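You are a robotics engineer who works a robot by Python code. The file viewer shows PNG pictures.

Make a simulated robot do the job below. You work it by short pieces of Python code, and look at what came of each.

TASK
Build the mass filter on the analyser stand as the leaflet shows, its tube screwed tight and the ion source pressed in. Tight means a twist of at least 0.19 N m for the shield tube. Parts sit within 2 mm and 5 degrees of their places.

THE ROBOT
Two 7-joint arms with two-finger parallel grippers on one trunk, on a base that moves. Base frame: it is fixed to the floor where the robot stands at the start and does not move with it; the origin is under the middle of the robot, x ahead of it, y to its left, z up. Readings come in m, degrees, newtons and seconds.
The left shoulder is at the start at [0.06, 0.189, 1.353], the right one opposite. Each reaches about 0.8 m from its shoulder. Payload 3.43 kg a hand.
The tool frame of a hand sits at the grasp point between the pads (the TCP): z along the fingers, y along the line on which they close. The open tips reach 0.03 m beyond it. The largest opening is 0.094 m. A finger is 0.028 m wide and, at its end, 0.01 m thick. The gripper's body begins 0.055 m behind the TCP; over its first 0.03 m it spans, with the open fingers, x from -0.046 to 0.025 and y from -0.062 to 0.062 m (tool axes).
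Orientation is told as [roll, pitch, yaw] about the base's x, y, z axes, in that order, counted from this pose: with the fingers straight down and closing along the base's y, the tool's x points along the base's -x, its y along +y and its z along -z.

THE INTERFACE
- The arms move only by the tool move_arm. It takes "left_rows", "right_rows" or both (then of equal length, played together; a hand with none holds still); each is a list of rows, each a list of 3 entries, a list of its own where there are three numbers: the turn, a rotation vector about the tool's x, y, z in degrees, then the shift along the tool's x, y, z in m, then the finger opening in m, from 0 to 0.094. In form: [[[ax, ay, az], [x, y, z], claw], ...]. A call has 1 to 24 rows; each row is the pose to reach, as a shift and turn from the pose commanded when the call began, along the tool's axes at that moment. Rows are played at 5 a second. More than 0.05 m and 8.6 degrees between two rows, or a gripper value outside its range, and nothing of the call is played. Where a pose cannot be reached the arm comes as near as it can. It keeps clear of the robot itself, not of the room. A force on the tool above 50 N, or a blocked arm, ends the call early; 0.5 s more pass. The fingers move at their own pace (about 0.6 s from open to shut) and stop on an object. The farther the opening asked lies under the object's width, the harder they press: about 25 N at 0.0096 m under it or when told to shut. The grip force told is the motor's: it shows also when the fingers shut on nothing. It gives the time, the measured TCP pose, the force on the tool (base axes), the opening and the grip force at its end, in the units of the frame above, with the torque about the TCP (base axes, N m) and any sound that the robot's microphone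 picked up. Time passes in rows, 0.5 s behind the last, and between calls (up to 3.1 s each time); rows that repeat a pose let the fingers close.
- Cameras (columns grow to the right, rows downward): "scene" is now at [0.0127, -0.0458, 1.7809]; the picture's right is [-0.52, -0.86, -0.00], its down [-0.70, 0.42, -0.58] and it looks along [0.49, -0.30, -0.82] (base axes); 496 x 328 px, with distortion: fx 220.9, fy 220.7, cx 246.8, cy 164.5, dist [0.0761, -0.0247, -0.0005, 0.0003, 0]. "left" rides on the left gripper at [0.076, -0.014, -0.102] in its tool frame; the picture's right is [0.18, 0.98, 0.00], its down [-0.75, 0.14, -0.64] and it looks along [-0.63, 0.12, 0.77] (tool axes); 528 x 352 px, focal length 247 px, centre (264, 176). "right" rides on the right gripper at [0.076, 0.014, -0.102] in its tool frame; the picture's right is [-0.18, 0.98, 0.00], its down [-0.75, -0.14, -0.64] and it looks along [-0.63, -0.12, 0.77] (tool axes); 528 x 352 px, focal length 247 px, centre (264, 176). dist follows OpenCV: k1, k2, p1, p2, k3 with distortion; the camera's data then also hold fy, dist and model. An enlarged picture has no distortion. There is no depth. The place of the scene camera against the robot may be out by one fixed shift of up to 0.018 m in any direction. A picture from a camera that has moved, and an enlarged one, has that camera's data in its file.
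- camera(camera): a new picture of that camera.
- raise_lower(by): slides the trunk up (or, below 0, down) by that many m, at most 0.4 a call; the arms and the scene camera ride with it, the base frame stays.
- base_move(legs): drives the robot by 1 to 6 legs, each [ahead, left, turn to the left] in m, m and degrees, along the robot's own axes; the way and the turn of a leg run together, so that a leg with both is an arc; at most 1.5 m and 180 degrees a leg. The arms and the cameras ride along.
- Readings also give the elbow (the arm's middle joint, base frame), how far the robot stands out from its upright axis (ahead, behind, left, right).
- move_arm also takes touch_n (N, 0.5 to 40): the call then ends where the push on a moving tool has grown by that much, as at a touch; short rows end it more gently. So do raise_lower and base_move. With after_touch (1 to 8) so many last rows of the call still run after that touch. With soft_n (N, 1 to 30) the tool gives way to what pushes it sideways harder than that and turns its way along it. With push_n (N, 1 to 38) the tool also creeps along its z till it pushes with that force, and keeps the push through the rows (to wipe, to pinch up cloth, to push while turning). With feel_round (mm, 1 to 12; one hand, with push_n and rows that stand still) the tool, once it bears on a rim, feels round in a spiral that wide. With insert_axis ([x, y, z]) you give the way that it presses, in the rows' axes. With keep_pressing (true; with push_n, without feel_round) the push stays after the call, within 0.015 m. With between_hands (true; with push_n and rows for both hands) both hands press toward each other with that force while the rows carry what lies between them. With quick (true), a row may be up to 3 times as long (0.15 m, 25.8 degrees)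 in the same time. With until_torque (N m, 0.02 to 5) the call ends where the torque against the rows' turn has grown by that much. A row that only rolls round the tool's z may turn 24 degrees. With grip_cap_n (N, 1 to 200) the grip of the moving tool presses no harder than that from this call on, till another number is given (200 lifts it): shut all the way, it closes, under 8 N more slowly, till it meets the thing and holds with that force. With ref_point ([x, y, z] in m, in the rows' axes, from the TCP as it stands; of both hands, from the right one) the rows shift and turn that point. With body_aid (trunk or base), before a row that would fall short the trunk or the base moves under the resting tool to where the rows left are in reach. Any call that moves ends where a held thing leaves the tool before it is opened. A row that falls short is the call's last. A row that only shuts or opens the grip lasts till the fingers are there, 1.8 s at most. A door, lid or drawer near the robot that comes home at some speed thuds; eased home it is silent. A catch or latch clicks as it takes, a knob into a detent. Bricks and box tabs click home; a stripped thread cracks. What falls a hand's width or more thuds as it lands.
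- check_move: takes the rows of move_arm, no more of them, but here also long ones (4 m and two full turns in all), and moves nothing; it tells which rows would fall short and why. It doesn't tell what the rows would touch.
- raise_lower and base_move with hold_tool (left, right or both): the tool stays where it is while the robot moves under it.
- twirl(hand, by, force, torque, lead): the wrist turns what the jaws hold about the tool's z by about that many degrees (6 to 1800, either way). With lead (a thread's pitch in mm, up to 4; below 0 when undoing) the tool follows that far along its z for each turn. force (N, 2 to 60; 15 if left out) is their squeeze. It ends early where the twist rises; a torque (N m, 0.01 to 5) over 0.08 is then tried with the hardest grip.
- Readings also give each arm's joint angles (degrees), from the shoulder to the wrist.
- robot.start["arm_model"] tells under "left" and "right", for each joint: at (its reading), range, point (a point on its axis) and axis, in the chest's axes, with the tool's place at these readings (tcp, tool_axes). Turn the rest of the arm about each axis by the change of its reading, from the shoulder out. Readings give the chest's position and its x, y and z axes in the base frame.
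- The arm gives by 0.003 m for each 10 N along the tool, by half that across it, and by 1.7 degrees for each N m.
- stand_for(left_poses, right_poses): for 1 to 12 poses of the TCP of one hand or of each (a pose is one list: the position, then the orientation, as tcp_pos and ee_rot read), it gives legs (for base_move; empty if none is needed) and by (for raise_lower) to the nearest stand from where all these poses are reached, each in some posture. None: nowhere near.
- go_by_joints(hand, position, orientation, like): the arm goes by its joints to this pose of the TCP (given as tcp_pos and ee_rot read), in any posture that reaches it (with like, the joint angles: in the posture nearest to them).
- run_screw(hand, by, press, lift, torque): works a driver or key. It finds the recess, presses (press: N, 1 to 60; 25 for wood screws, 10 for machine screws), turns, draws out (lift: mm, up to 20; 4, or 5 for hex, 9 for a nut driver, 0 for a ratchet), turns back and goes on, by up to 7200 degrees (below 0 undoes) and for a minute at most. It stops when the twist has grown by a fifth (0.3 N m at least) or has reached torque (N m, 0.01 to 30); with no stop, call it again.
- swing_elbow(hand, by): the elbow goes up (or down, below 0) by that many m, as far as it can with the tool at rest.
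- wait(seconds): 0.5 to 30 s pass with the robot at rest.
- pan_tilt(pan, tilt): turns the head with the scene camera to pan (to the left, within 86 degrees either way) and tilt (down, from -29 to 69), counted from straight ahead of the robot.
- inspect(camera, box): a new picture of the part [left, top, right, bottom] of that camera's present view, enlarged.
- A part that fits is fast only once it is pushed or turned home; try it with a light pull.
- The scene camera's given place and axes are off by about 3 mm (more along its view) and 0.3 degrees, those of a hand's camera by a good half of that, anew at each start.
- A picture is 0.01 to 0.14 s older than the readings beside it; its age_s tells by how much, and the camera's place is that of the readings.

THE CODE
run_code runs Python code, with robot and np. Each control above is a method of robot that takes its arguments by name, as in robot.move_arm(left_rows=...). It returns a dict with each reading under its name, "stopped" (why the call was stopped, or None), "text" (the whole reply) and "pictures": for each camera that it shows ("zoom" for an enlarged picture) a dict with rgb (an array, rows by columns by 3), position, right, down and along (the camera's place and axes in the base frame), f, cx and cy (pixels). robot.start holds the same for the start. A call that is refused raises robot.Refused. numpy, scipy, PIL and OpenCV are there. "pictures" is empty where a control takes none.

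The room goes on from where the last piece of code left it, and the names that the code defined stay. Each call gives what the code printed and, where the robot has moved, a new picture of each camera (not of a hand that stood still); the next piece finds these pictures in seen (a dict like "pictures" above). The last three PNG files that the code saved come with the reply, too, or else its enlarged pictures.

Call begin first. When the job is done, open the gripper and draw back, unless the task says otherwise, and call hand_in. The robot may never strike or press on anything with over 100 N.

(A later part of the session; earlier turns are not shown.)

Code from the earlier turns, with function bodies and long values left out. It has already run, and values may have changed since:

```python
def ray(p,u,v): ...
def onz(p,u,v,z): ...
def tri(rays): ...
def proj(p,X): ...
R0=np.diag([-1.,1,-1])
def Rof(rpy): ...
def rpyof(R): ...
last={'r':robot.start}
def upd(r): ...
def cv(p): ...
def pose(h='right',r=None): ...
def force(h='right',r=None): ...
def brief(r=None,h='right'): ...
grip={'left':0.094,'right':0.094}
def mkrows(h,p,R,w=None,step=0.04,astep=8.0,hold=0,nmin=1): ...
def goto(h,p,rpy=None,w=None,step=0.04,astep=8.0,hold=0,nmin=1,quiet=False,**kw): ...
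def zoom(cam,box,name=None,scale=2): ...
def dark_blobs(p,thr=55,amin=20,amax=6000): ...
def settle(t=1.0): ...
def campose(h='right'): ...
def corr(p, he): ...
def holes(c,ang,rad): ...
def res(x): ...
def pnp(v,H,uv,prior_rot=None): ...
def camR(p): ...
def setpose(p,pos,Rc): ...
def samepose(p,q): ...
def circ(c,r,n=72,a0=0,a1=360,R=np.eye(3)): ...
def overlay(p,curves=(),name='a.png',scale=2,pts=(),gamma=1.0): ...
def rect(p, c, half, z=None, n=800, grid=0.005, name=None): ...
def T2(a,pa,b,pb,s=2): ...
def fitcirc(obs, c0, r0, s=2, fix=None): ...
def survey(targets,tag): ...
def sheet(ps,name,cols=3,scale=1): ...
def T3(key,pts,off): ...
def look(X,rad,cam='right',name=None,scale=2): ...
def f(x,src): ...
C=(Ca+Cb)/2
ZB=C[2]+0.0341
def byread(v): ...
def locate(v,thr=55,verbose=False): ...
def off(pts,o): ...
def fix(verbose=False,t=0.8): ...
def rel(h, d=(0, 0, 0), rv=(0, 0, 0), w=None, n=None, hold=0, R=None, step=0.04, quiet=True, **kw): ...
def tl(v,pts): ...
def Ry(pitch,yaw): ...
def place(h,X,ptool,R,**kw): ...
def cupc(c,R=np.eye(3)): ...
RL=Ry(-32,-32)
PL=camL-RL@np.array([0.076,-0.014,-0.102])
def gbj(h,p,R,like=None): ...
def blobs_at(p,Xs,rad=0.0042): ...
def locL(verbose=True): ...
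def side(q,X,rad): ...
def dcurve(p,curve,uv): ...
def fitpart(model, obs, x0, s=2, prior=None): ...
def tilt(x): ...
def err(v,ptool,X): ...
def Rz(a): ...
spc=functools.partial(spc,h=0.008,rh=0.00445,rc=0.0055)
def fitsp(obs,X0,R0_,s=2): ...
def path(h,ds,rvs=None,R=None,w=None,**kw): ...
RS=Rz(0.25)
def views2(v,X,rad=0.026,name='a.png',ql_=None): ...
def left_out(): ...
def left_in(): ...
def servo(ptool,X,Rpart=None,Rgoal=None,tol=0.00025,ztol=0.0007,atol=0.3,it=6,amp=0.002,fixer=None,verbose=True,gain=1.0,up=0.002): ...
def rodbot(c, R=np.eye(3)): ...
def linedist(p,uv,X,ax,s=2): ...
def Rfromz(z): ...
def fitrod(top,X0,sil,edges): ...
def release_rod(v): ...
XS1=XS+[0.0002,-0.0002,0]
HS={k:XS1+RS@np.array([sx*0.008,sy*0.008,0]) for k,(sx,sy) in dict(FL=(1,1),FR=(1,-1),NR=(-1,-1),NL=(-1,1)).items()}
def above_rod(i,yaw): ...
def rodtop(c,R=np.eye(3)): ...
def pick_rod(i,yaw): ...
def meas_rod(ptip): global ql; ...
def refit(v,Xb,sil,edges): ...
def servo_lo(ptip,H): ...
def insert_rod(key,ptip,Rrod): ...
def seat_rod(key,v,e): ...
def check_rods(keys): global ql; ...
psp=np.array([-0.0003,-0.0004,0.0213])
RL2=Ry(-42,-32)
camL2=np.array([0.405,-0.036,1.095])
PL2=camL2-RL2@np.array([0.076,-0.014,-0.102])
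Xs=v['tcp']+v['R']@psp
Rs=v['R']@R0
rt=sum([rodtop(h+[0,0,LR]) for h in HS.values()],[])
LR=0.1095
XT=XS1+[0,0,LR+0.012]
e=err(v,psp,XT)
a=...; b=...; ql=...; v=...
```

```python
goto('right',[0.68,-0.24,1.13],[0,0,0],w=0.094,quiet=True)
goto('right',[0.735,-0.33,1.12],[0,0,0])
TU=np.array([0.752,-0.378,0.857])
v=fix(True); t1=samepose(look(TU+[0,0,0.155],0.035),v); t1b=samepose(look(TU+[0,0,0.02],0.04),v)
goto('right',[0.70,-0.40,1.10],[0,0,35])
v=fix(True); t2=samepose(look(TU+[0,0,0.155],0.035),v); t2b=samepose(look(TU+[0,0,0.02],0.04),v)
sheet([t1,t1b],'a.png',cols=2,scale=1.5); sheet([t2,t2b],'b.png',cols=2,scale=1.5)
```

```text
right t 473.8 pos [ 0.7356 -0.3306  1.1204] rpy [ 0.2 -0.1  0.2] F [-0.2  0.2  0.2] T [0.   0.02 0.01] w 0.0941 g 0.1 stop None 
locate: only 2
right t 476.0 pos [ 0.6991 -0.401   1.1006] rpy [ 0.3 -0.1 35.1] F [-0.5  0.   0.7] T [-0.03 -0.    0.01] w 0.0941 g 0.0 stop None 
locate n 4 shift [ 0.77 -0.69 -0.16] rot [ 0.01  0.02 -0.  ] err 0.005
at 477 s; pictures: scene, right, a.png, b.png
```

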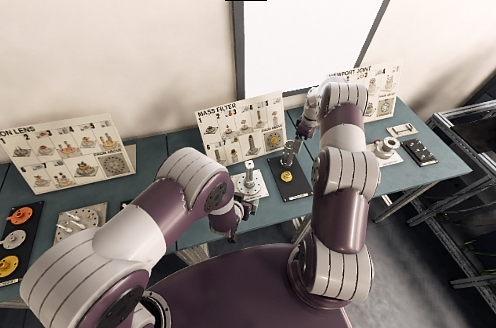

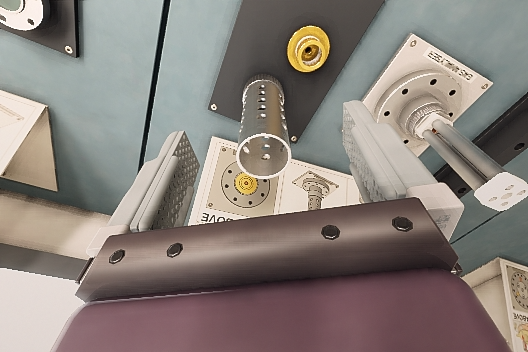

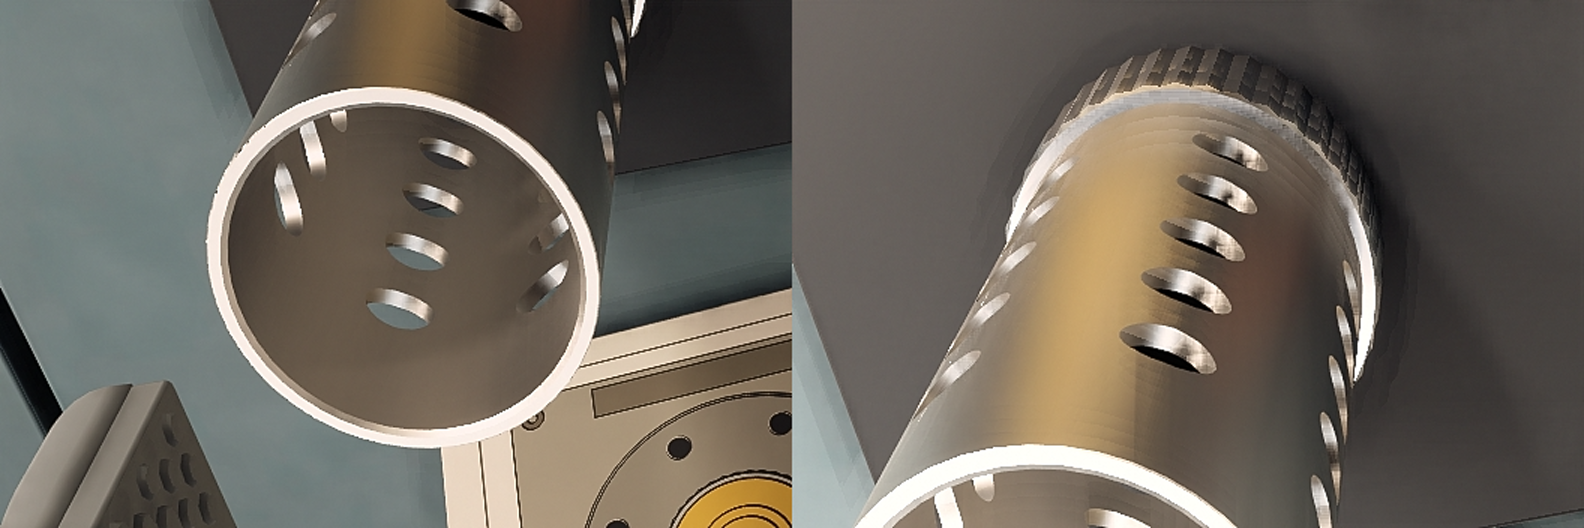

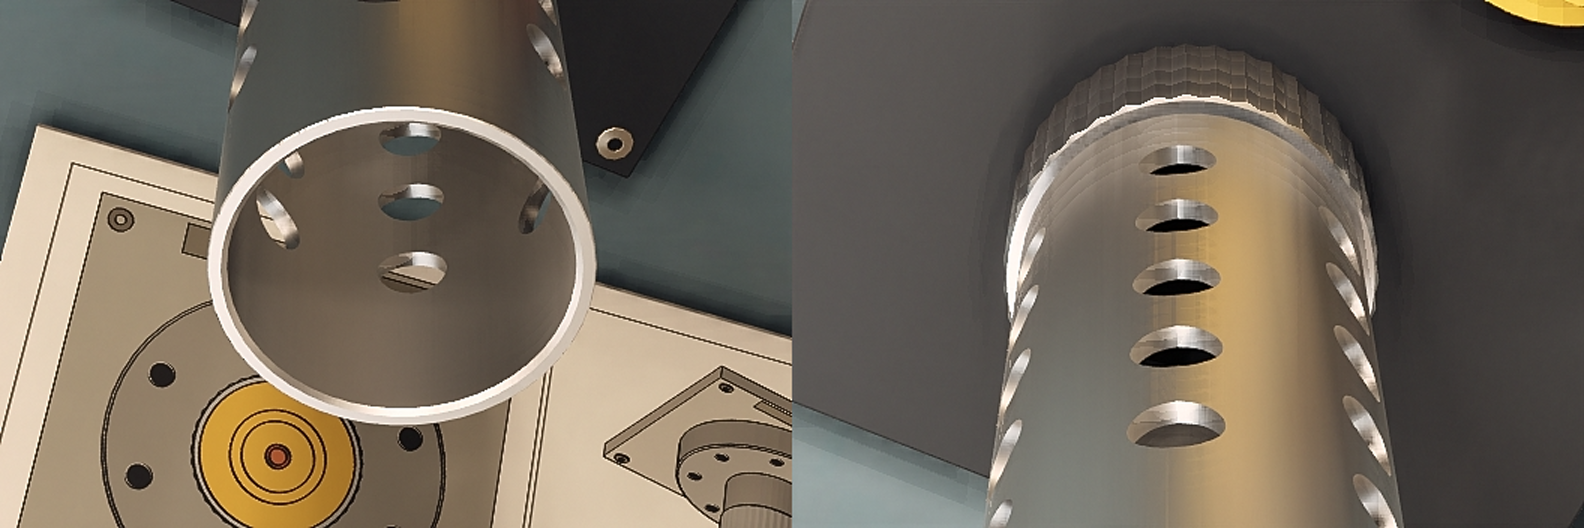

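```python
x,e=fitcirc([(t1,[(206,245),(375,86),(601,285),(425,448)]),(t2,[(208,270),(400,106),(597,262),(400,425)])],TU+[0,0,0.155],0.026,s=1.5); print('rim outer',x,e); rim=x
x,e=fitcirc([(t1,[(220,245),(375,102),(587,285),(425,435)]),(t2,[(221,270),(400,121),(584,262),(400,414)])],TU+[0,0,0.155],0.024,s=1.5); print('rim inner',x,e)
x,e=fitcirc([(t1b,off([(1007,240),(1170,85),(1378,300),(1290,120)],(792,0))),(t2b,off([(1004,280),(1190,96),(1378,280)],(792,0)))],TU+[0,0,0.02],0.028,s=1.5); print('collar top',x,e); col=x
x,e=fitcirc([(t1b,off([(1190,46),(1120,64),(1280,75)],(792,0))),(t2b,off([(1190,45),(1100,68),(1290,73)],(792,0)))],TU,0.028,s=1.5,fix={0:col[0],1:col[1],3:col[3]}); print('collar bottom',x,e)
overlay(t2,[circ(rim[:3],rim[3])],'a.png'); overlay(t2b,[circ(col[:3],col[3]),circ(x[:3],x[3]),circ([rim[0],rim[1],col[2]],rim[3])],'b.png')
```

```text
rim outer [ 0.752  -0.378   1.0125  0.0261] [ 0.06 -0.27 -0.04  0.35 -0.28  0.24  0.14 -0.21]
rim inner [ 0.7519 -0.378   1.0126  0.0241] [ 0.15 -0.37  0.06  0.17 -0.03  0.02  0.32 -0.32]
collar top [ 0.7521 -0.3779  0.8799  0.0282] [-0.08 -0.32 -0.12  0.    0.03  0.25  0.24]
collar bottom [ 0.7521 -0.3779  0.857   0.0282] [-0.1  -0.21 -0.8   0.16  0.28  0.44  0.   -0.01 -0.  ]
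at 477 s; pictures: a.png, b.png
```

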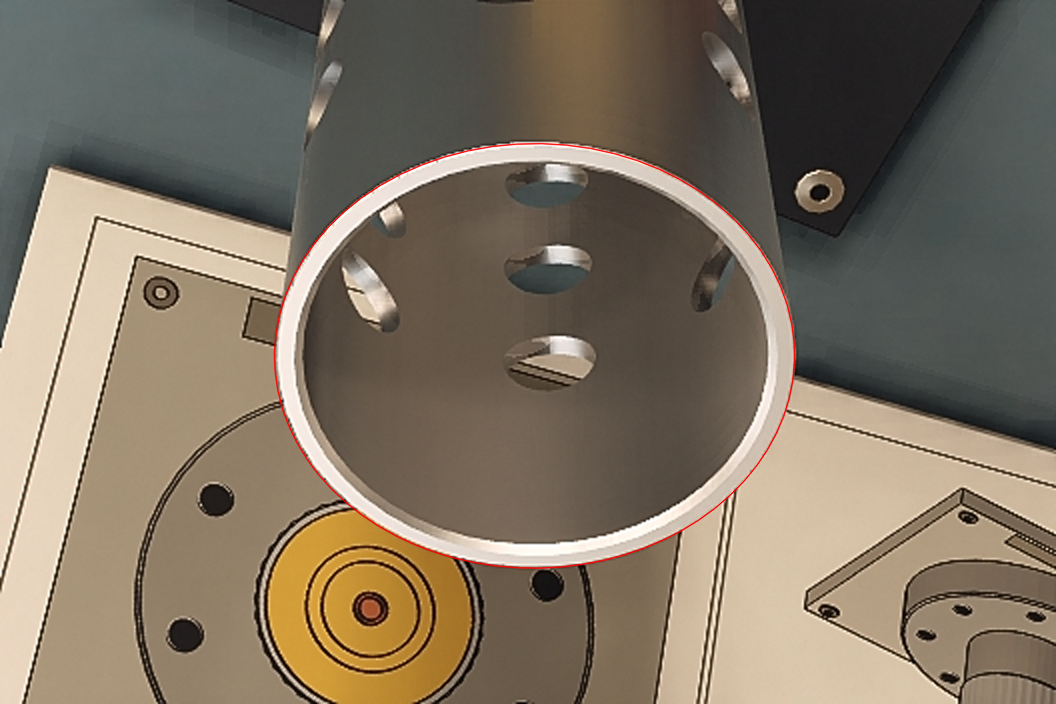

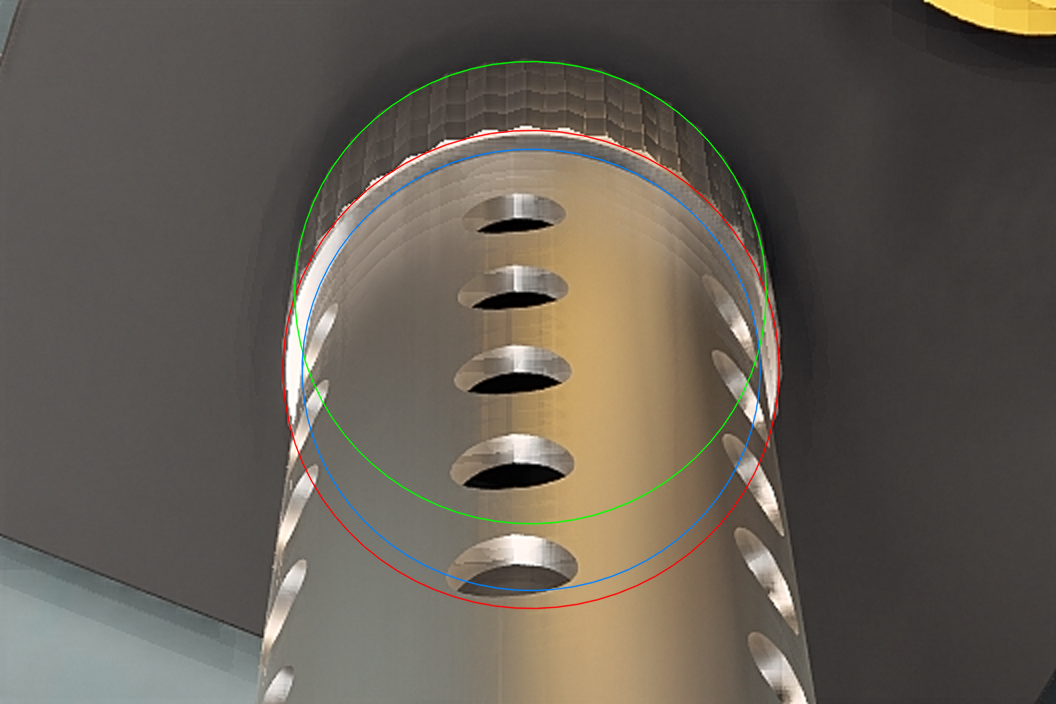

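```python
TT=np.array([0.7520,-0.3780,1.0125]); LT=0.1555
ptube=np.array([0,-0.0003,-0.005])
def tubec(top,R=np.eye(3)):
    top=np.asarray(top); z=R[:,2]
    return [circ(top,0.026,R=R),circ(top-z*(LT-0.023),0.0282,R=R),circ(top-z*LT,0.0282,R=R)]
place('right',TT+[0,0,0.055],ptube,Ry(0,45),w=0.074,step=0.025)
v=fix(True)
rel('right',err(v,ptube,TT+[0,0,0.04]),R=v['R'])
v=fix(True); print(err(v,ptube,TT)*1000)
rel('right',err(v,ptube,TT),step=0.01,R=v['R'],touch_n=3,quiet=False)
v=fix(True); print(err(v,ptube,TT)*1000)
t3=samepose(look(TT,0.04),v); overlay(t3,tubec(TT),'a.png')
```

```text
right t 477.8 pos [ 0.7517 -0.3782  1.0615] rpy [ 0.3  0.3 44.7] F [-0.1  0.9  0.4] T [-0.   -0.02  0.05] w 0.0739 g 0.1 stop None 
locate n 6 shift [ 0.28 -0.6  -0.23] rot [-0.02  0.01  0.03] err 0.007
locate n 6 shift [-0.34 -0.18  0.49] rot [-0.01  0.01  0.02] err 0.005
[ -0.2133   0.1477 -39.6894]
right t 482.2 pos [ 0.7498 -0.3782  1.0088] rpy [ 0.1  0.2 44.7] F [ 0.5  0.5 -0.3] T [ 0.01  0.   -0.02] w 0.0739 g 0.1 stop None 
locate n 6 shift [0.13 0.77 0.47] rot [ 0.01 -0.   -0.  ] err 0.006
[ 0.4605  0.0762 -0.7155]
at 483 s; pictures: scene, right, a.png
```

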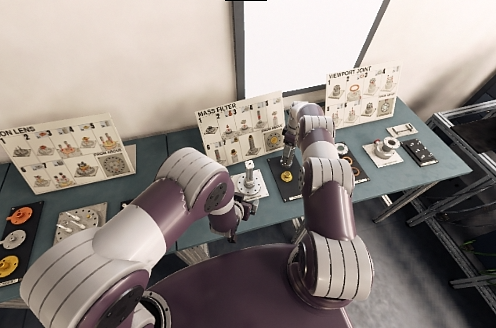

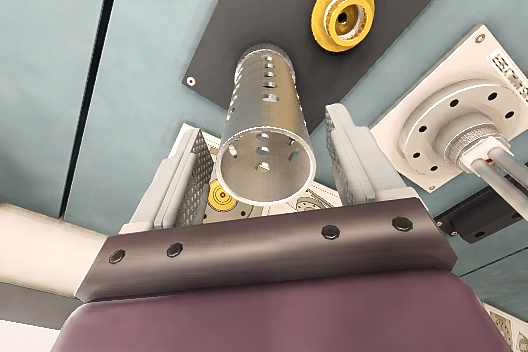

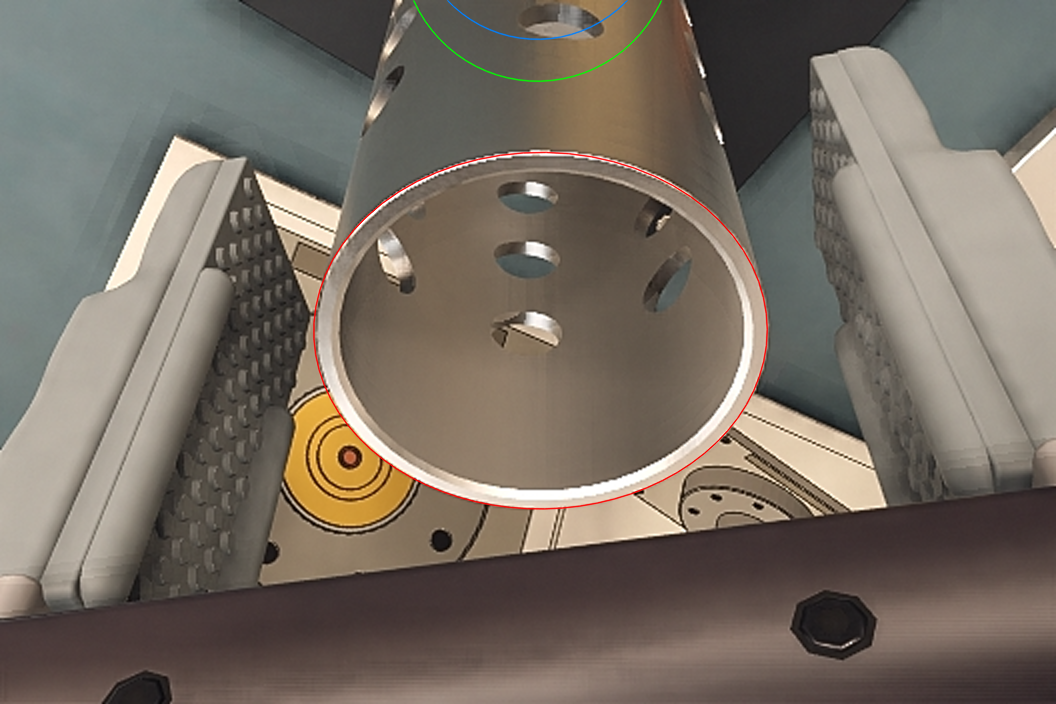

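```python
rel('right',w=0.0,hold=6,grip_cap_n=28,quiet=False)
rel('right',[0,0,0.02],step=0.008,quiet=False)
rel('right',[0,0,0.06],step=0.025,quiet=False)
ZT=XT[2]+0.0005
ptb=ptube+[0,0,LT]
goal=np.array([C[0],C[1],ZT+0.022])-Ry(0,45)@ptb; print(goal)
goto('right',[0.70,-0.31,1.17],Ry(0,45),step=0.03)
print(robot.check_move(right_rows=mkrows('right',[0.69,-0.28,goal[2]],Ry(0,45)))['text'])
r=goto('right',[0.69,-0.28,goal[2]],Ry(0,45),step=0.03)
if pose()[0][2]>goal[2]-0.004:
    goto('right',goal,Ry(0,45),step=0.025)
print(last['r']['right_joint angles'])
v=fix(True,t=1.2); ql=locL()
top=v['tcp']+v['R']@ptube; Rt=v['R']@R0; bot=v['tcp']+v['R']@ptb
a=samepose(look(bot,0.045),v); b=side(ql,bot,0.04); a2=samepose(look(top,0.036),v)
overlay(a,tubec(top,Rt)+spc(XT,RS)[:1],'a.png'); overlay(b,tubec(top,Rt)+spc(XT,RS)[:1],'b.png'); overlay(a2,tubec(top,Rt),'c.png')
```

```text
right t 484.7 pos [ 0.7503 -0.3781  1.0089] rpy [-0.1  0.1 44.9] F [ 0.4 -1.5  2. ] T [-0.05 -0.02 -0.01] w 0.052 g 25.9 stop None 
right t 485.8 pos [ 0.7521 -0.3764  1.0284] rpy [ 0.1  0.1 45. ] F [ 0.4 -1.2 -4.8] T [0.03 0.01 0.01] w 0.052 g 25.0 stop None 
right t 486.8 pos [ 0.7524 -0.379   1.0889] rpy [ 0.1  0.  45. ] F [ 0.7 -0.2 -6.3] T [-0.    0.01 -0.02] w 0.052 g 25.6 stop None 
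[ 0.6809 -0.1647  1.2151]
right t 488.2 pos [ 0.7007 -0.3069  1.1703] rpy [ 0.1  0.1 45. ] F [-0.3 -1.1 -5.7] T [-0.03  0.01  0.01] w 0.052 g 25.1 stop None 
every row is in reach
right t 489.0 pos [ 0.6888 -0.281   1.2146] rpy [ 0.  0. 45.] F [ 0.5  0.5 -6.8] T [0.03 0.03 0.  ] w 0.052 g 25.5 stop None 
right t 490.7 pos [ 0.6808 -0.1653  1.215 ] rpy [-0.3  0.  44.9] F [-0.  -0.5 -5.9] T [-0.04 -0.03 -0.03] w 0.052 g 25.0 stop None 
[-3.6, 31.3, 18.9, 82.2, -0.4, 47.2, -41.1]
locate n 4 shift [ 0.69 -0.16  0.98] rot [ 0.   -0.01  0.  ] err 0.006
left n 6 shift [-2.08 -0.82 -2.28] rot [-0.16  0.19 -0.15] err 0.029
at 492 s; pictures: scene, right, a.png, b.png, c.png
```

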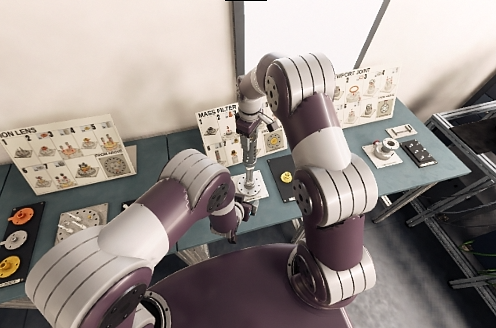

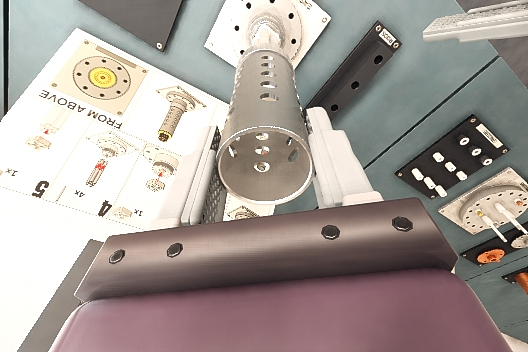

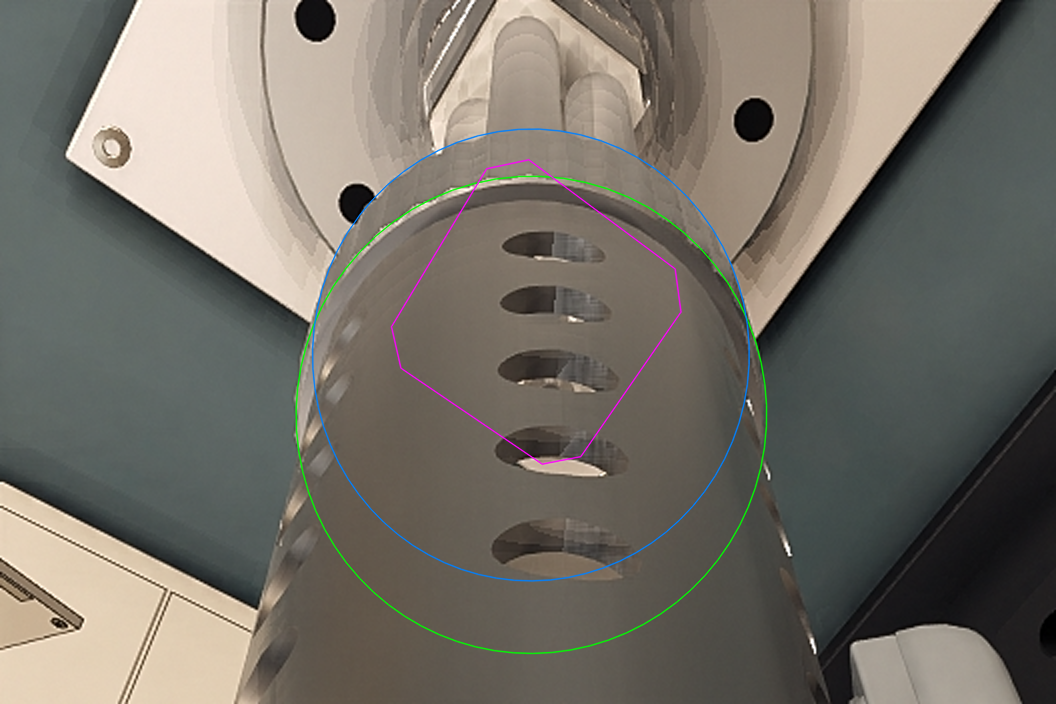

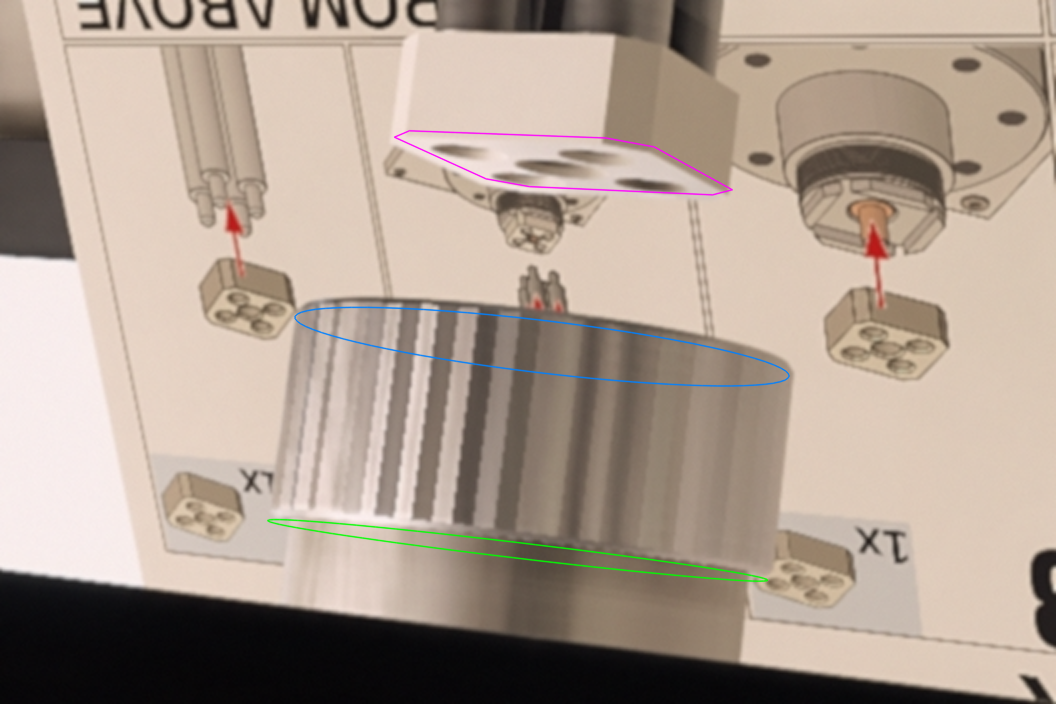

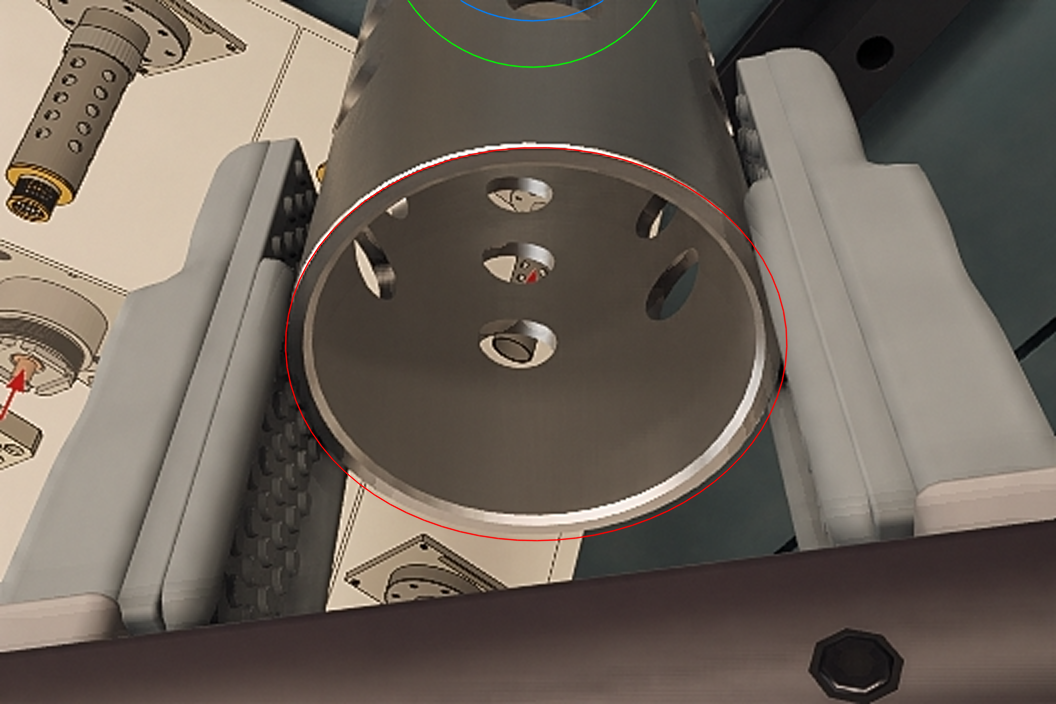

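```python
ptube=np.array([0.0,-0.0003,-0.004]); ptb=ptube+[0,0,LT]
AX=np.array([C[0]+0.0001,C[1]-0.0003,0])
v=servo(ptb,AX+[0,0,ZT+0.006],R0,Rz(45),tol=0.0006,ztol=0.0015,atol=0.3,it=5,amp=0.0015)
e=err(v,ptb,AX+[0,0,ZT-0.016])
rel('right',[e[0]*0.5,e[1]*0.5,e[2]],step=0.003,touch_n=3,R=v['R'],quiet=False)
v=fix(); e=err(v,ptb,AX+[0,0,ZT]); print(e*1000,rpyof(v['R'])); brief()
ql=locL(); bot=v['tcp']+v['R']@ptb
b=side(ql,bot,0.04); overlay(b,tubec(v['tcp']+v['R']@ptube,v['R']@R0),'b.png')
```

```text
servo 0 [ -0.62   0.29 -13.94] [0.2  0.25 0.1 ] 4
 servo 1 [-0.2  -0.05  0.21] [0.19 0.27 0.11] 4
right t 498.0 pos [ 0.6797 -0.1624  1.178 ] rpy [-0.3  0.  44.9] F [ 0.1 -0.2 -4.8] T [-0.03  0.01  0.02] w 0.052 g 24.8 stop None 
[-0.0595 -0.8152 16.5969] [-0.3244 -0.0223 44.8981]
right t 498.8 pos [ 0.6798 -0.1623  1.1781] rpy [-0.3  0.  44.9] F [ 0.2  0.9 -5.1] T [0.04 0.05 0.01] w 0.052 g 25.5 stop None 
left n 6 shift [-2.12 -0.8  -2.26] rot [-0.17  0.19 -0.15] err 0.028
at 499 s; pictures: scene, right, b.png
```

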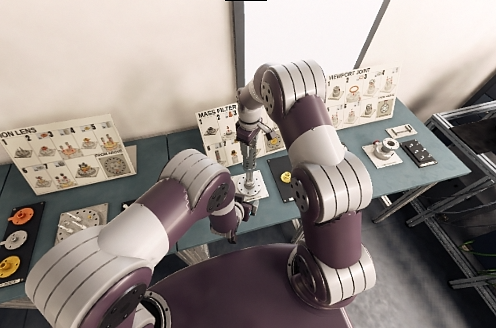

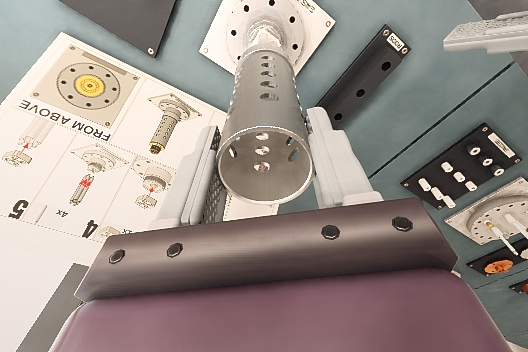

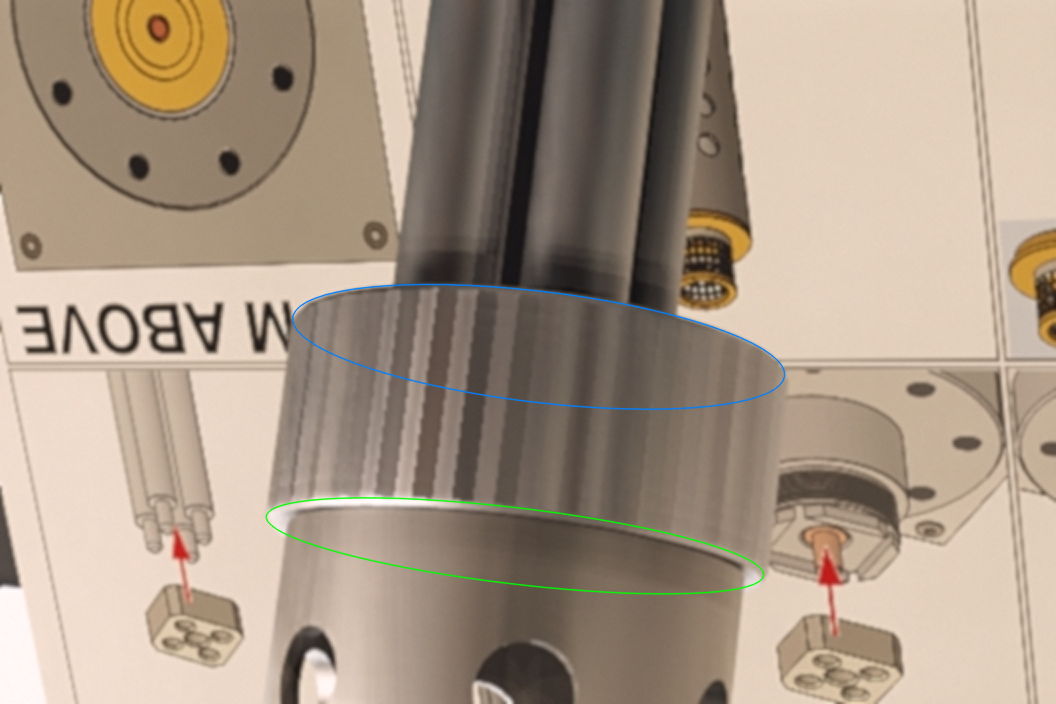

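```python
goto('left',PL,RL,step=0.025)
for z in (1.0,0.97,0.945,ZB+0.017):
    v=fix(); e=err(v,ptb,AX+[0,0,z]); print(np.round(e*1000,2),np.round(rpyof(v['R']),2),v['n'])
    r=rel('right',[e[0]*0.8,e[1]*0.8,e[2]],step=0.004,touch_n=3.5,R=v['R'],quiet=False)
    if r['stopped']: break
v=fix(); e=err(v,ptb,AX+[0,0,ZB]); print(e*1000,rpyof(v['R'])); brief()
ql=locL(); bot=v['tcp']+v['R']@ptb
b=side(ql,bot-[0,0,0.006],0.035); overlay(b,tubec(v['tcp']+v['R']@ptube,v['R']@R0)+[circ([C[0],C[1],ZB],0.023),circ([C[0],C[1],ZB-0.0125],0.0265)],'b.png')
a=samepose(look(bot,0.045),v); overlay(a,tubec(v['tcp']+v['R']@ptube,v['R']@R0),'a.png')
```

```text
left t 500.2 pos [ 0.5129 -0.0881  0.9679] rpy [  0.  -32.1 -31.9] F [ 0.2 -0.   0. ] T [-0.02 -0.02 -0.06] w 0.0935 g 0.1 stop None 
[ -0.08  -0.72 -25.97] [-0.32 -0.02 44.9 ] 4
right t 502.8 pos [ 0.6803 -0.1628  1.1515] rpy [-0.3  0.  44.9] F [ 0.9 -0.2 -6.3] T [-0.03 -0.01  0.01] w 0.052 g 24.8 stop None 
[  0.11   0.19 -30.06] [-0.36 -0.07 44.89] 5
right t 505.6 pos [ 0.6804 -0.1645  1.1219] rpy [-0.4 -0.1 44.9] F [-0.  -0.2 -4.8] T [0.03 0.01 0.03] w 0.052 g 25.4 stop None 
[  0.65   0.66 -24.64] [-0.33  0.02 44.89] 5
right t 508.3 pos [ 0.6795 -0.1638  1.0972] rpy [-0.3  0.1 44.9] F [ 0.1  0.1 -6.4] T [0.02 0.01 0.01] w 0.052 g 25.0 stop None 
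[ -0.22  -0.59 -19.4 ] [-0.32 -0.01 44.9 ] 5
right t 510.6 pos [ 0.6819 -0.1635  1.0777] rpy [-0.3  0.1 44.9] F [ 0.3 -0.2 -5.5] T [0.   0.   0.02] w 0.052 g 25.4 stop None 
[ -1.1597  -0.0568 -17.4997] [-0.2637  0.0677 44.9001]
right t 511.4 pos [ 0.6818 -0.1634  1.078 ] rpy [-0.3  0.1 44.9] F [ 0.4 -0.3 -5.1] T [0.02 0.04 0.  ] w 0.052 g 25.1 stop None 
left n 5 shift [-1.15 -2.01 -1.58] rot [-0.08  0.13 -0.09] err 0.025
at 511 s; pictures: scene, right, left, b.png, a.png
```

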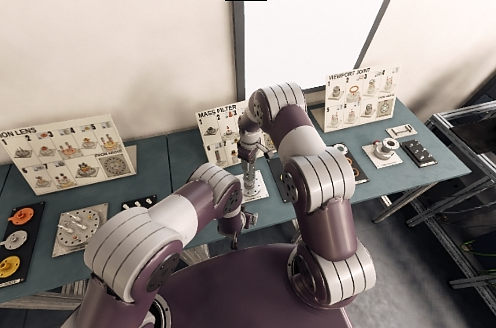

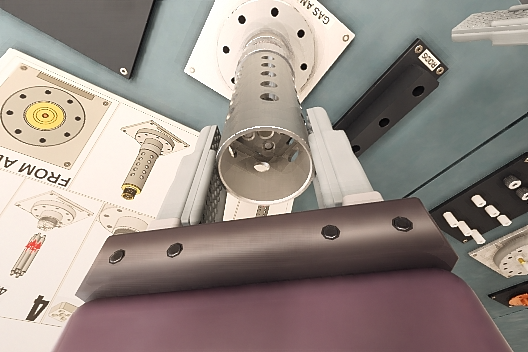

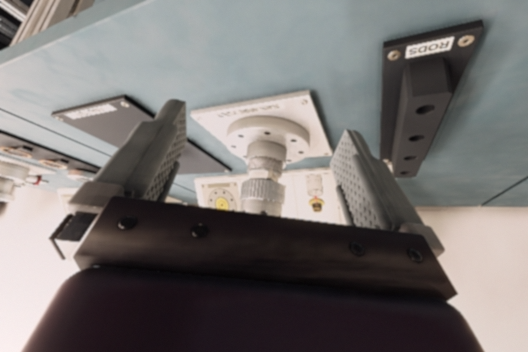

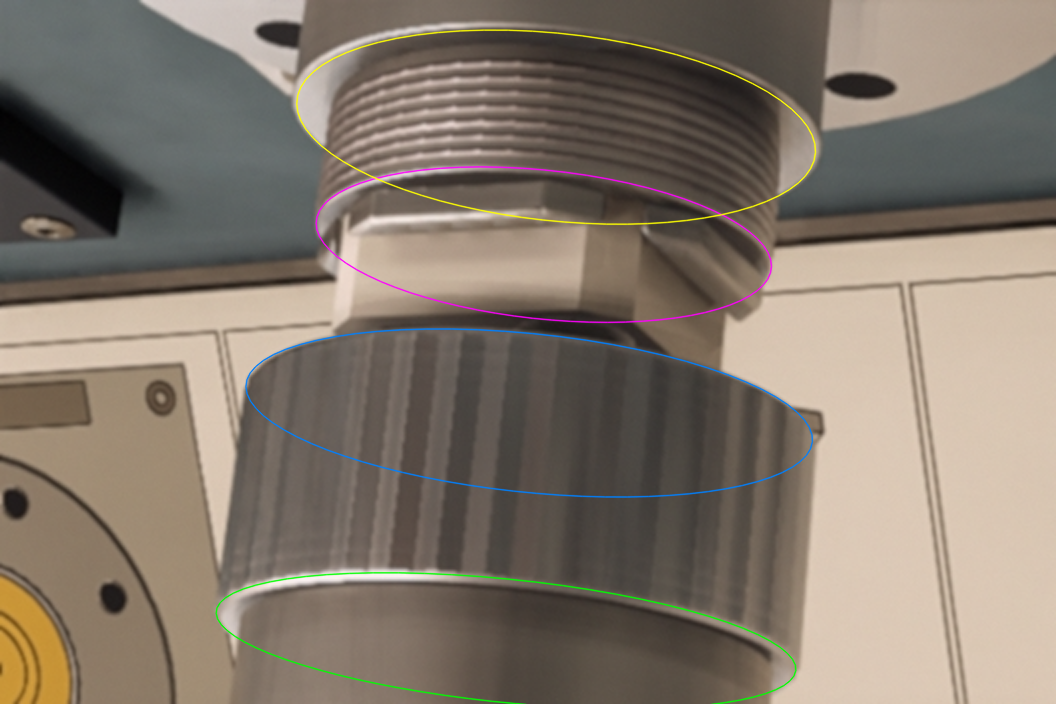

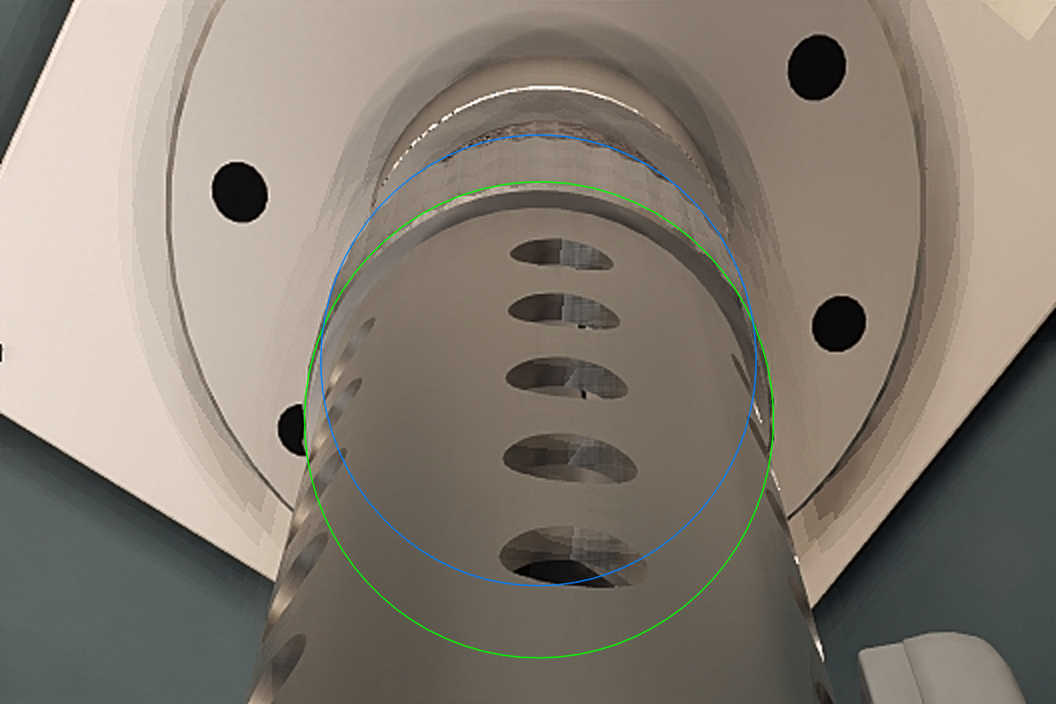

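```python
ptb=ptb+[-0.0002,0,0]
AX=np.array([C[0],C[1],0])
v=servo(ptb,AX+[0,0,ZB+0.009],tol=0.0003,ztol=0.0015,it=5,amp=0.001,up=0.0015)
e=err(v,ptb,AX+[0,0,ZB+0.002])
rel('right',[e[0]*0.5,e[1]*0.5,e[2]],step=0.002,touch_n=3.5,R=v['R'],quiet=False)
v=fix(); e=err(v,ptb,AX+[0,0,ZB]); print(e*1000,rpyof(v['R'])); brief()
rel('right',[e[0]*0.6,e[1]*0.6,-0.010],n=10,touch_n=5,R=v['R'],quiet=False)
v=fix(); e=err(v,ptb,AX+[0,0,ZB]); print(e*1000,rpyof(v['R'])); brief()
def tubeview(name='b.png',zb=None):
    global ql
    ql=locL(False); b=side(ql,[C[0],C[1],ZB-0.002],0.03)
    cs=[circ([C[0],C[1],ZB-0.013],0.0265)]
    if zb is not None: cs+=tubec([C[0],C[1],zb+LT])[1:]
    overlay(b,cs,name); return b
b=tubeview(zb=ZB-e[2])
```

```text
servo 0 [-1.38  0.1  -8.52] [0. 0. 0.] 5
 servo 1 [ 1.33  0.5  -0.66] [0. 0. 0.] 5
 servo 2 [-0.09 -0.57  0.63] [0. 0. 0.] 5
 servo 3 [-0.37 -0.14  0.15] [0. 0. 0.] 5
 servo 4 [-0.74  0.08  0.2 ] [0. 0. 0.] 5
 servo 5 [ 0.36  0.55 -1.09] [0. 0. 0.] 5
right t 527.2 pos [ 0.6796 -0.1649  1.0623] rpy [-0.3  0.1 44.9] F [ 0.2  0.3 -5.7] T [0.01 0.01 0.01] w 0.052 g 24.9 stop None 
[ 0.8288  0.0187 -0.9736] [-0.2737  0.068  44.896 ]
right t 528.0 pos [ 0.6797 -0.1649  1.0626] rpy [-0.3  0.1 44.9] F [ 0.7  0.2 -5.3] T [0.01 0.01 0.02] w 0.052 g 25.0 stop None 
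right t 530.6 pos [ 0.6809 -0.1641  1.0533] rpy [-0.2  0.1 44.9] F [ 0.6 -1.4 -4. ] T [0.07 0.1  0.  ] w 0.052 g 24.8 stop stopped in row 10 (right hand): the force on the tool changed by as much as was asked; the commanded pose now lies on the row's line, as far along as the tool got 
[-0.1464  0.335   7.3259] [-0.2125  0.008  44.8895]
right t 531.4 pos [ 0.6809 -0.1641  1.0533] rpy [-0.2  0.1 44.9] F [ 0.8 -1.5 -3.7] T [-0.    0.06 -0.02] w 0.052 g 24.7 stop None
at 531 s; pictures: scene, right, b.png
```

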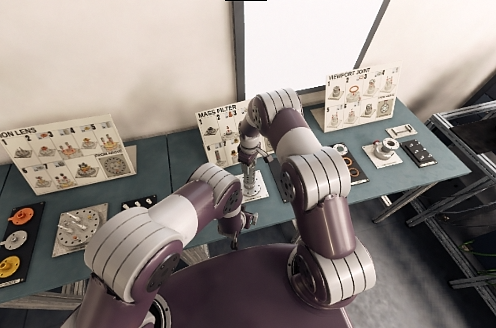

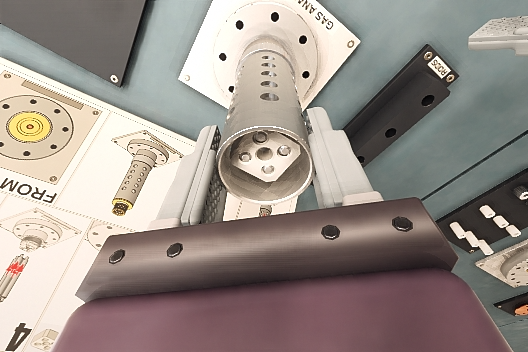

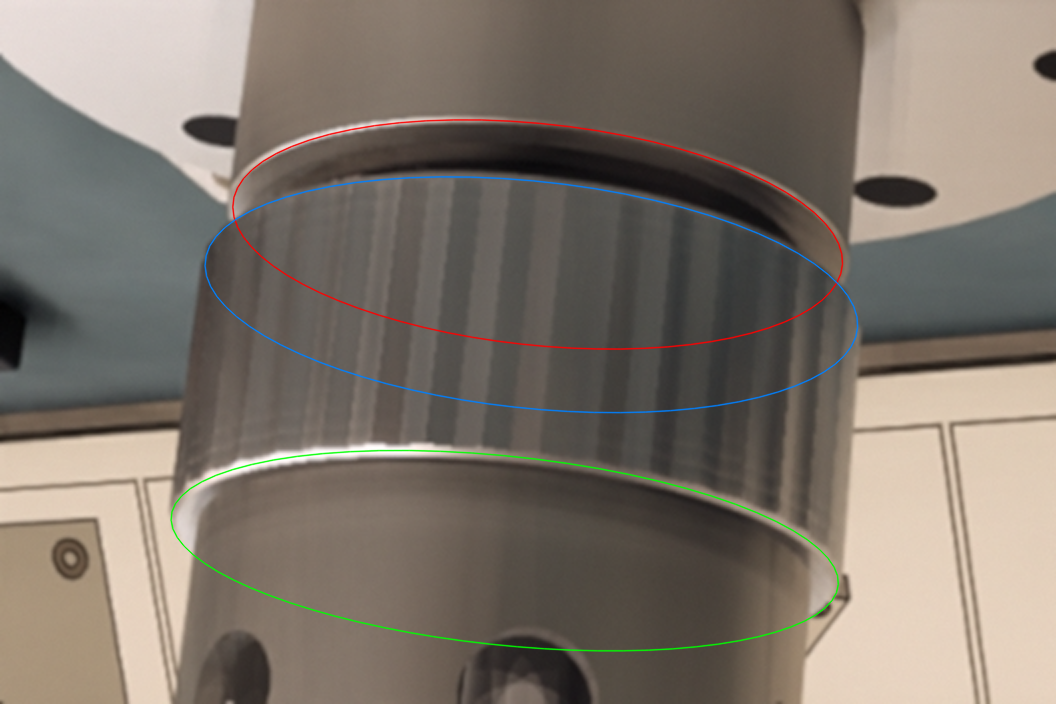

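```python
rel('right',[0,0.0003,-0.003],n=5,touch_n=6,R=v['R'],quiet=False)
v=fix(); e=err(v,ptb,AX+[0,0,ZB]); print(e*1000,rpyof(v['R'])); brief()
rows=[[[0,0,15.0*(i+1)],[0,0,0.0015*15*(i+1)/360],0.0] for i in range(12)]
r=upd(robot.move_arm(right_rows=rows,until_torque=0.15)); brief(); print(r['text'])
v=fix(); e=err(v,ptb,AX+[0,0,ZB]); print(e*1000,rpyof(v['R']),v['n']); brief()
b=tubeview(zb=ZB-0.0073)
```

```text
right t 533.2 pos [ 0.6809 -0.1641  1.0533] rpy [-0.2  0.1 44.9] F [ 2.2 -1.7 -6.1] T [ 0.03  0.15 -0.01] w 0.052 g 24.6 stop stopped in row 5 (right hand): the force on the tool changed by as much as was asked; the commanded pose now lies on the row's line, as far along as the tool got 
[-0.1438  0.3299  7.3146] [-0.2208  0.0066 44.8988]
right t 534.0 pos [ 0.6809 -0.1641  1.0533] rpy [-0.2  0.1 44.9] F [ 1.9 -1.9 -6.3] T [0.03 0.1  0.03] w 0.052 g 24.9 stop None 
right t 537.1 pos [ 0.6805 -0.1639  1.053 ] rpy [  -0.2   -0.1 -135.2] F [ 2.5 -1.6 -3. ] T [ 0.28  0.22 -0.01] w 0.052 g 24.7 stop None 
clock: 537.1
left_tcp_pos: [0.4449, -0.268, 0.9688]
left_ee_rot: [0.1, -32.0, -53.2]
left_force: [-0.5, 0.3, -1.0]
left_torque: [0.0, 0.01, 0.02]
left_width: 0.0935
left_grip_force: 0.0
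left_joint angles: [-48.9, 45.7, 55.4, 80.8, 16.3, -34.0, 1.0]
left_elbow: [0.3688, -0.1554, 1.4151]
right_tcp_pos: [0.5752, -0.3989, 1.053]
right_ee_rot: [-0.2, -0.1, -156.4]
right_force: [1.8, -2.4, -3.0]
right_torque: [0.34, 0.1, -0.01]
right_width: 0.052
right_grip_force: 24.7
right_joint angles: [-3.5, 49.6, 26.6, 73.3, -0.2, 30.5, 138.8]
right_elbow: [0.4155, -0.3459, 1.4762]
right joints allow a turn about the tool's z of: [30.0, -310.0]
trunk travel left (down, up): [-0.94, 0.05]
robot x, y, heading: [0.1541, -0.0627, -21.3]
stands out: [0.604, 0.258, 0.28, 0.267]
chest position: [0.1602, -0.0644, 1.3683]
chest axes: [[0.9315, -0.3637, -0.0026], [0.3637, 0.9315, 0.0014], [0.002, -0.0022, 1.0]]
head pan, tilt: [-15.0, 56.1]
[0.1561 0.1779 7.9503] [  -0.1583   -0.1433 -135.2419] 5
right t 537.9 pos [ 0.6805 -0.1639  1.053 ] rpy [  -0.2   -0.1 -135.2] F [ 2.7 -2.7 -2.7] T [0.32 0.18 0.05] w 0.052 g 24.9 stop None
at 538 s; pictures: scene, right, b.png
```

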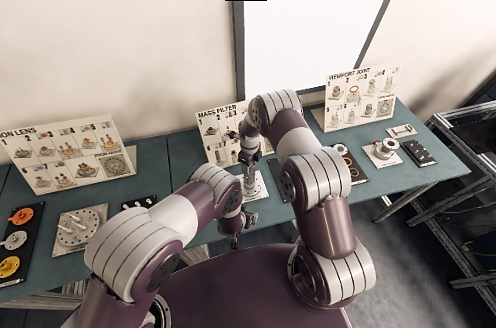

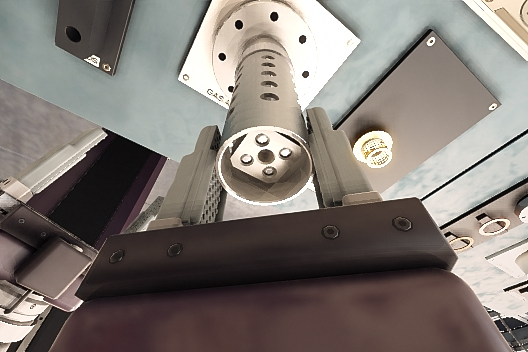

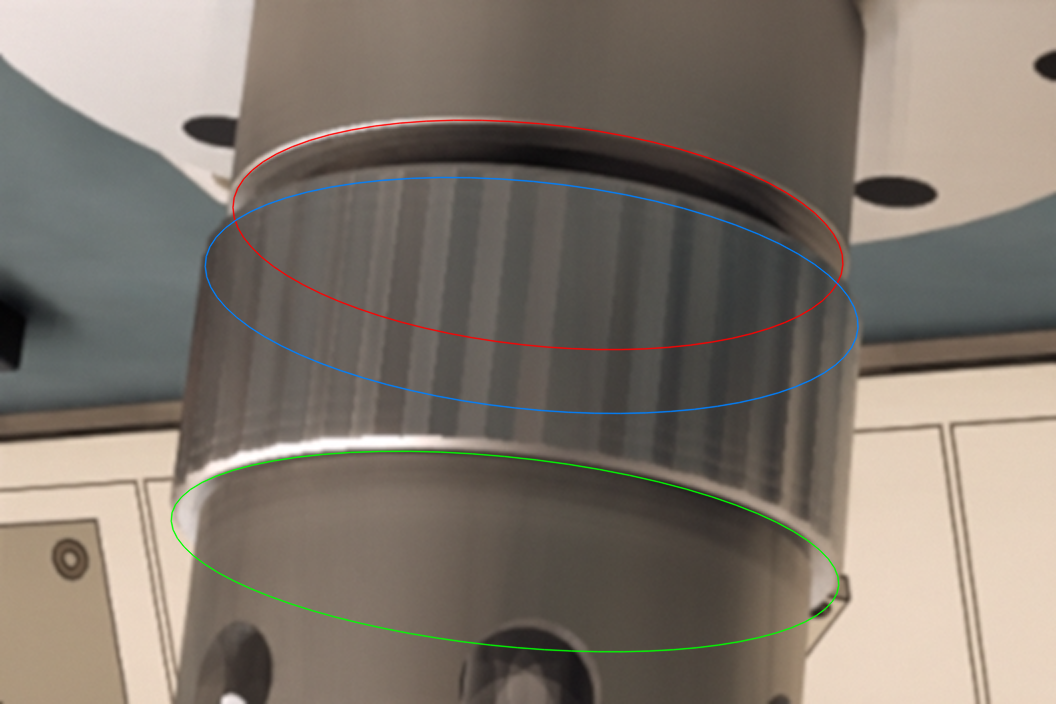

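```python
rel('right',[0.0005,-0.0005,0.0003],n=2,hold=2,R=v['R'],quiet=False)
r=upd(robot.twirl(hand='right',by=720,force=20,torque=0.07,lead=1.5)); print(r['text']); grip['right']=r['right_width']
v=fix(); e=err(v,ptb,AX+[0,0,ZB]); print(e*1000,rpyof(v['R']),v['n']); brief()
b=tubeview(zb=ZB-0.011)
```

```text
right t 538.7 pos [ 0.6805 -0.1639  1.053 ] rpy [  -0.2   -0.1 -135.3] F [ 2.8 -3.4 -4.6] T [0.29 0.14 0.02] w 0.052 g 25.4 stop None 
clock: 584.3
left_tcp_pos: [0.4448, -0.2675, 0.969]
left_ee_rot: [-0.1, -32.1, -53.2]
left_force: [-0.1, 0.4, 0.1]
left_mean force: [-0.01, 0.13, 0.2]
left_torque: [-0.02, -0.02, 0.0]
left_width: 0.0935
left_grip_force: 0.1
left_joint angles: [-48.9, 45.7, 55.4, 80.7, 16.3, -33.9, 1.0]
left_elbow: [0.373, -0.1531, 1.4156]
right_tcp_pos: [0.5759, -0.3997, 1.0496]
right_ee_rot: [0.0, -0.7, -156.4]
right_force: [-0.7, 0.4, 0.0]
right_mean force: [-0.08, 0.11, 0.11]
right_torque: [0.0, 0.02, 0.03]
right_width: 0.0661
right_grip_force: 0.1
right_joint angles: [-3.6, 49.2, 29.7, 69.8, -1.0, 31.8, 139.5]
right_elbow: [0.4133, -0.3449, 1.4655]
trunk travel left (down, up): [-0.94, 0.05]
robot x, y, heading: [0.1541, -0.0627, -21.3]
stands out: [0.605, 0.258, 0.28, 0.267]
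chest position: [0.1591, -0.0637, 1.3684]
chest axes: [[0.9315, -0.3636, -0.0018], [0.3636, 0.9315, 0.0008], [0.0014, -0.0014, 1.0]]
head pan, tilt: [-15.0, 56.1]
fingers rolled: 720.0
strokes: 6
[ 0.8679  1.7558 11.5039] [  -0.0158   -0.6667 -135.1752] 5
right t 585.1 pos [ 0.6814 -0.1643  1.0496] rpy [   0.    -0.7 -135.2] F [ 0.5  0.1 -0.6] T [-0.04  0.02  0.01] w 0.0661 g 0.1 stop None
at 585 s; pictures: scene, right, b.png
```

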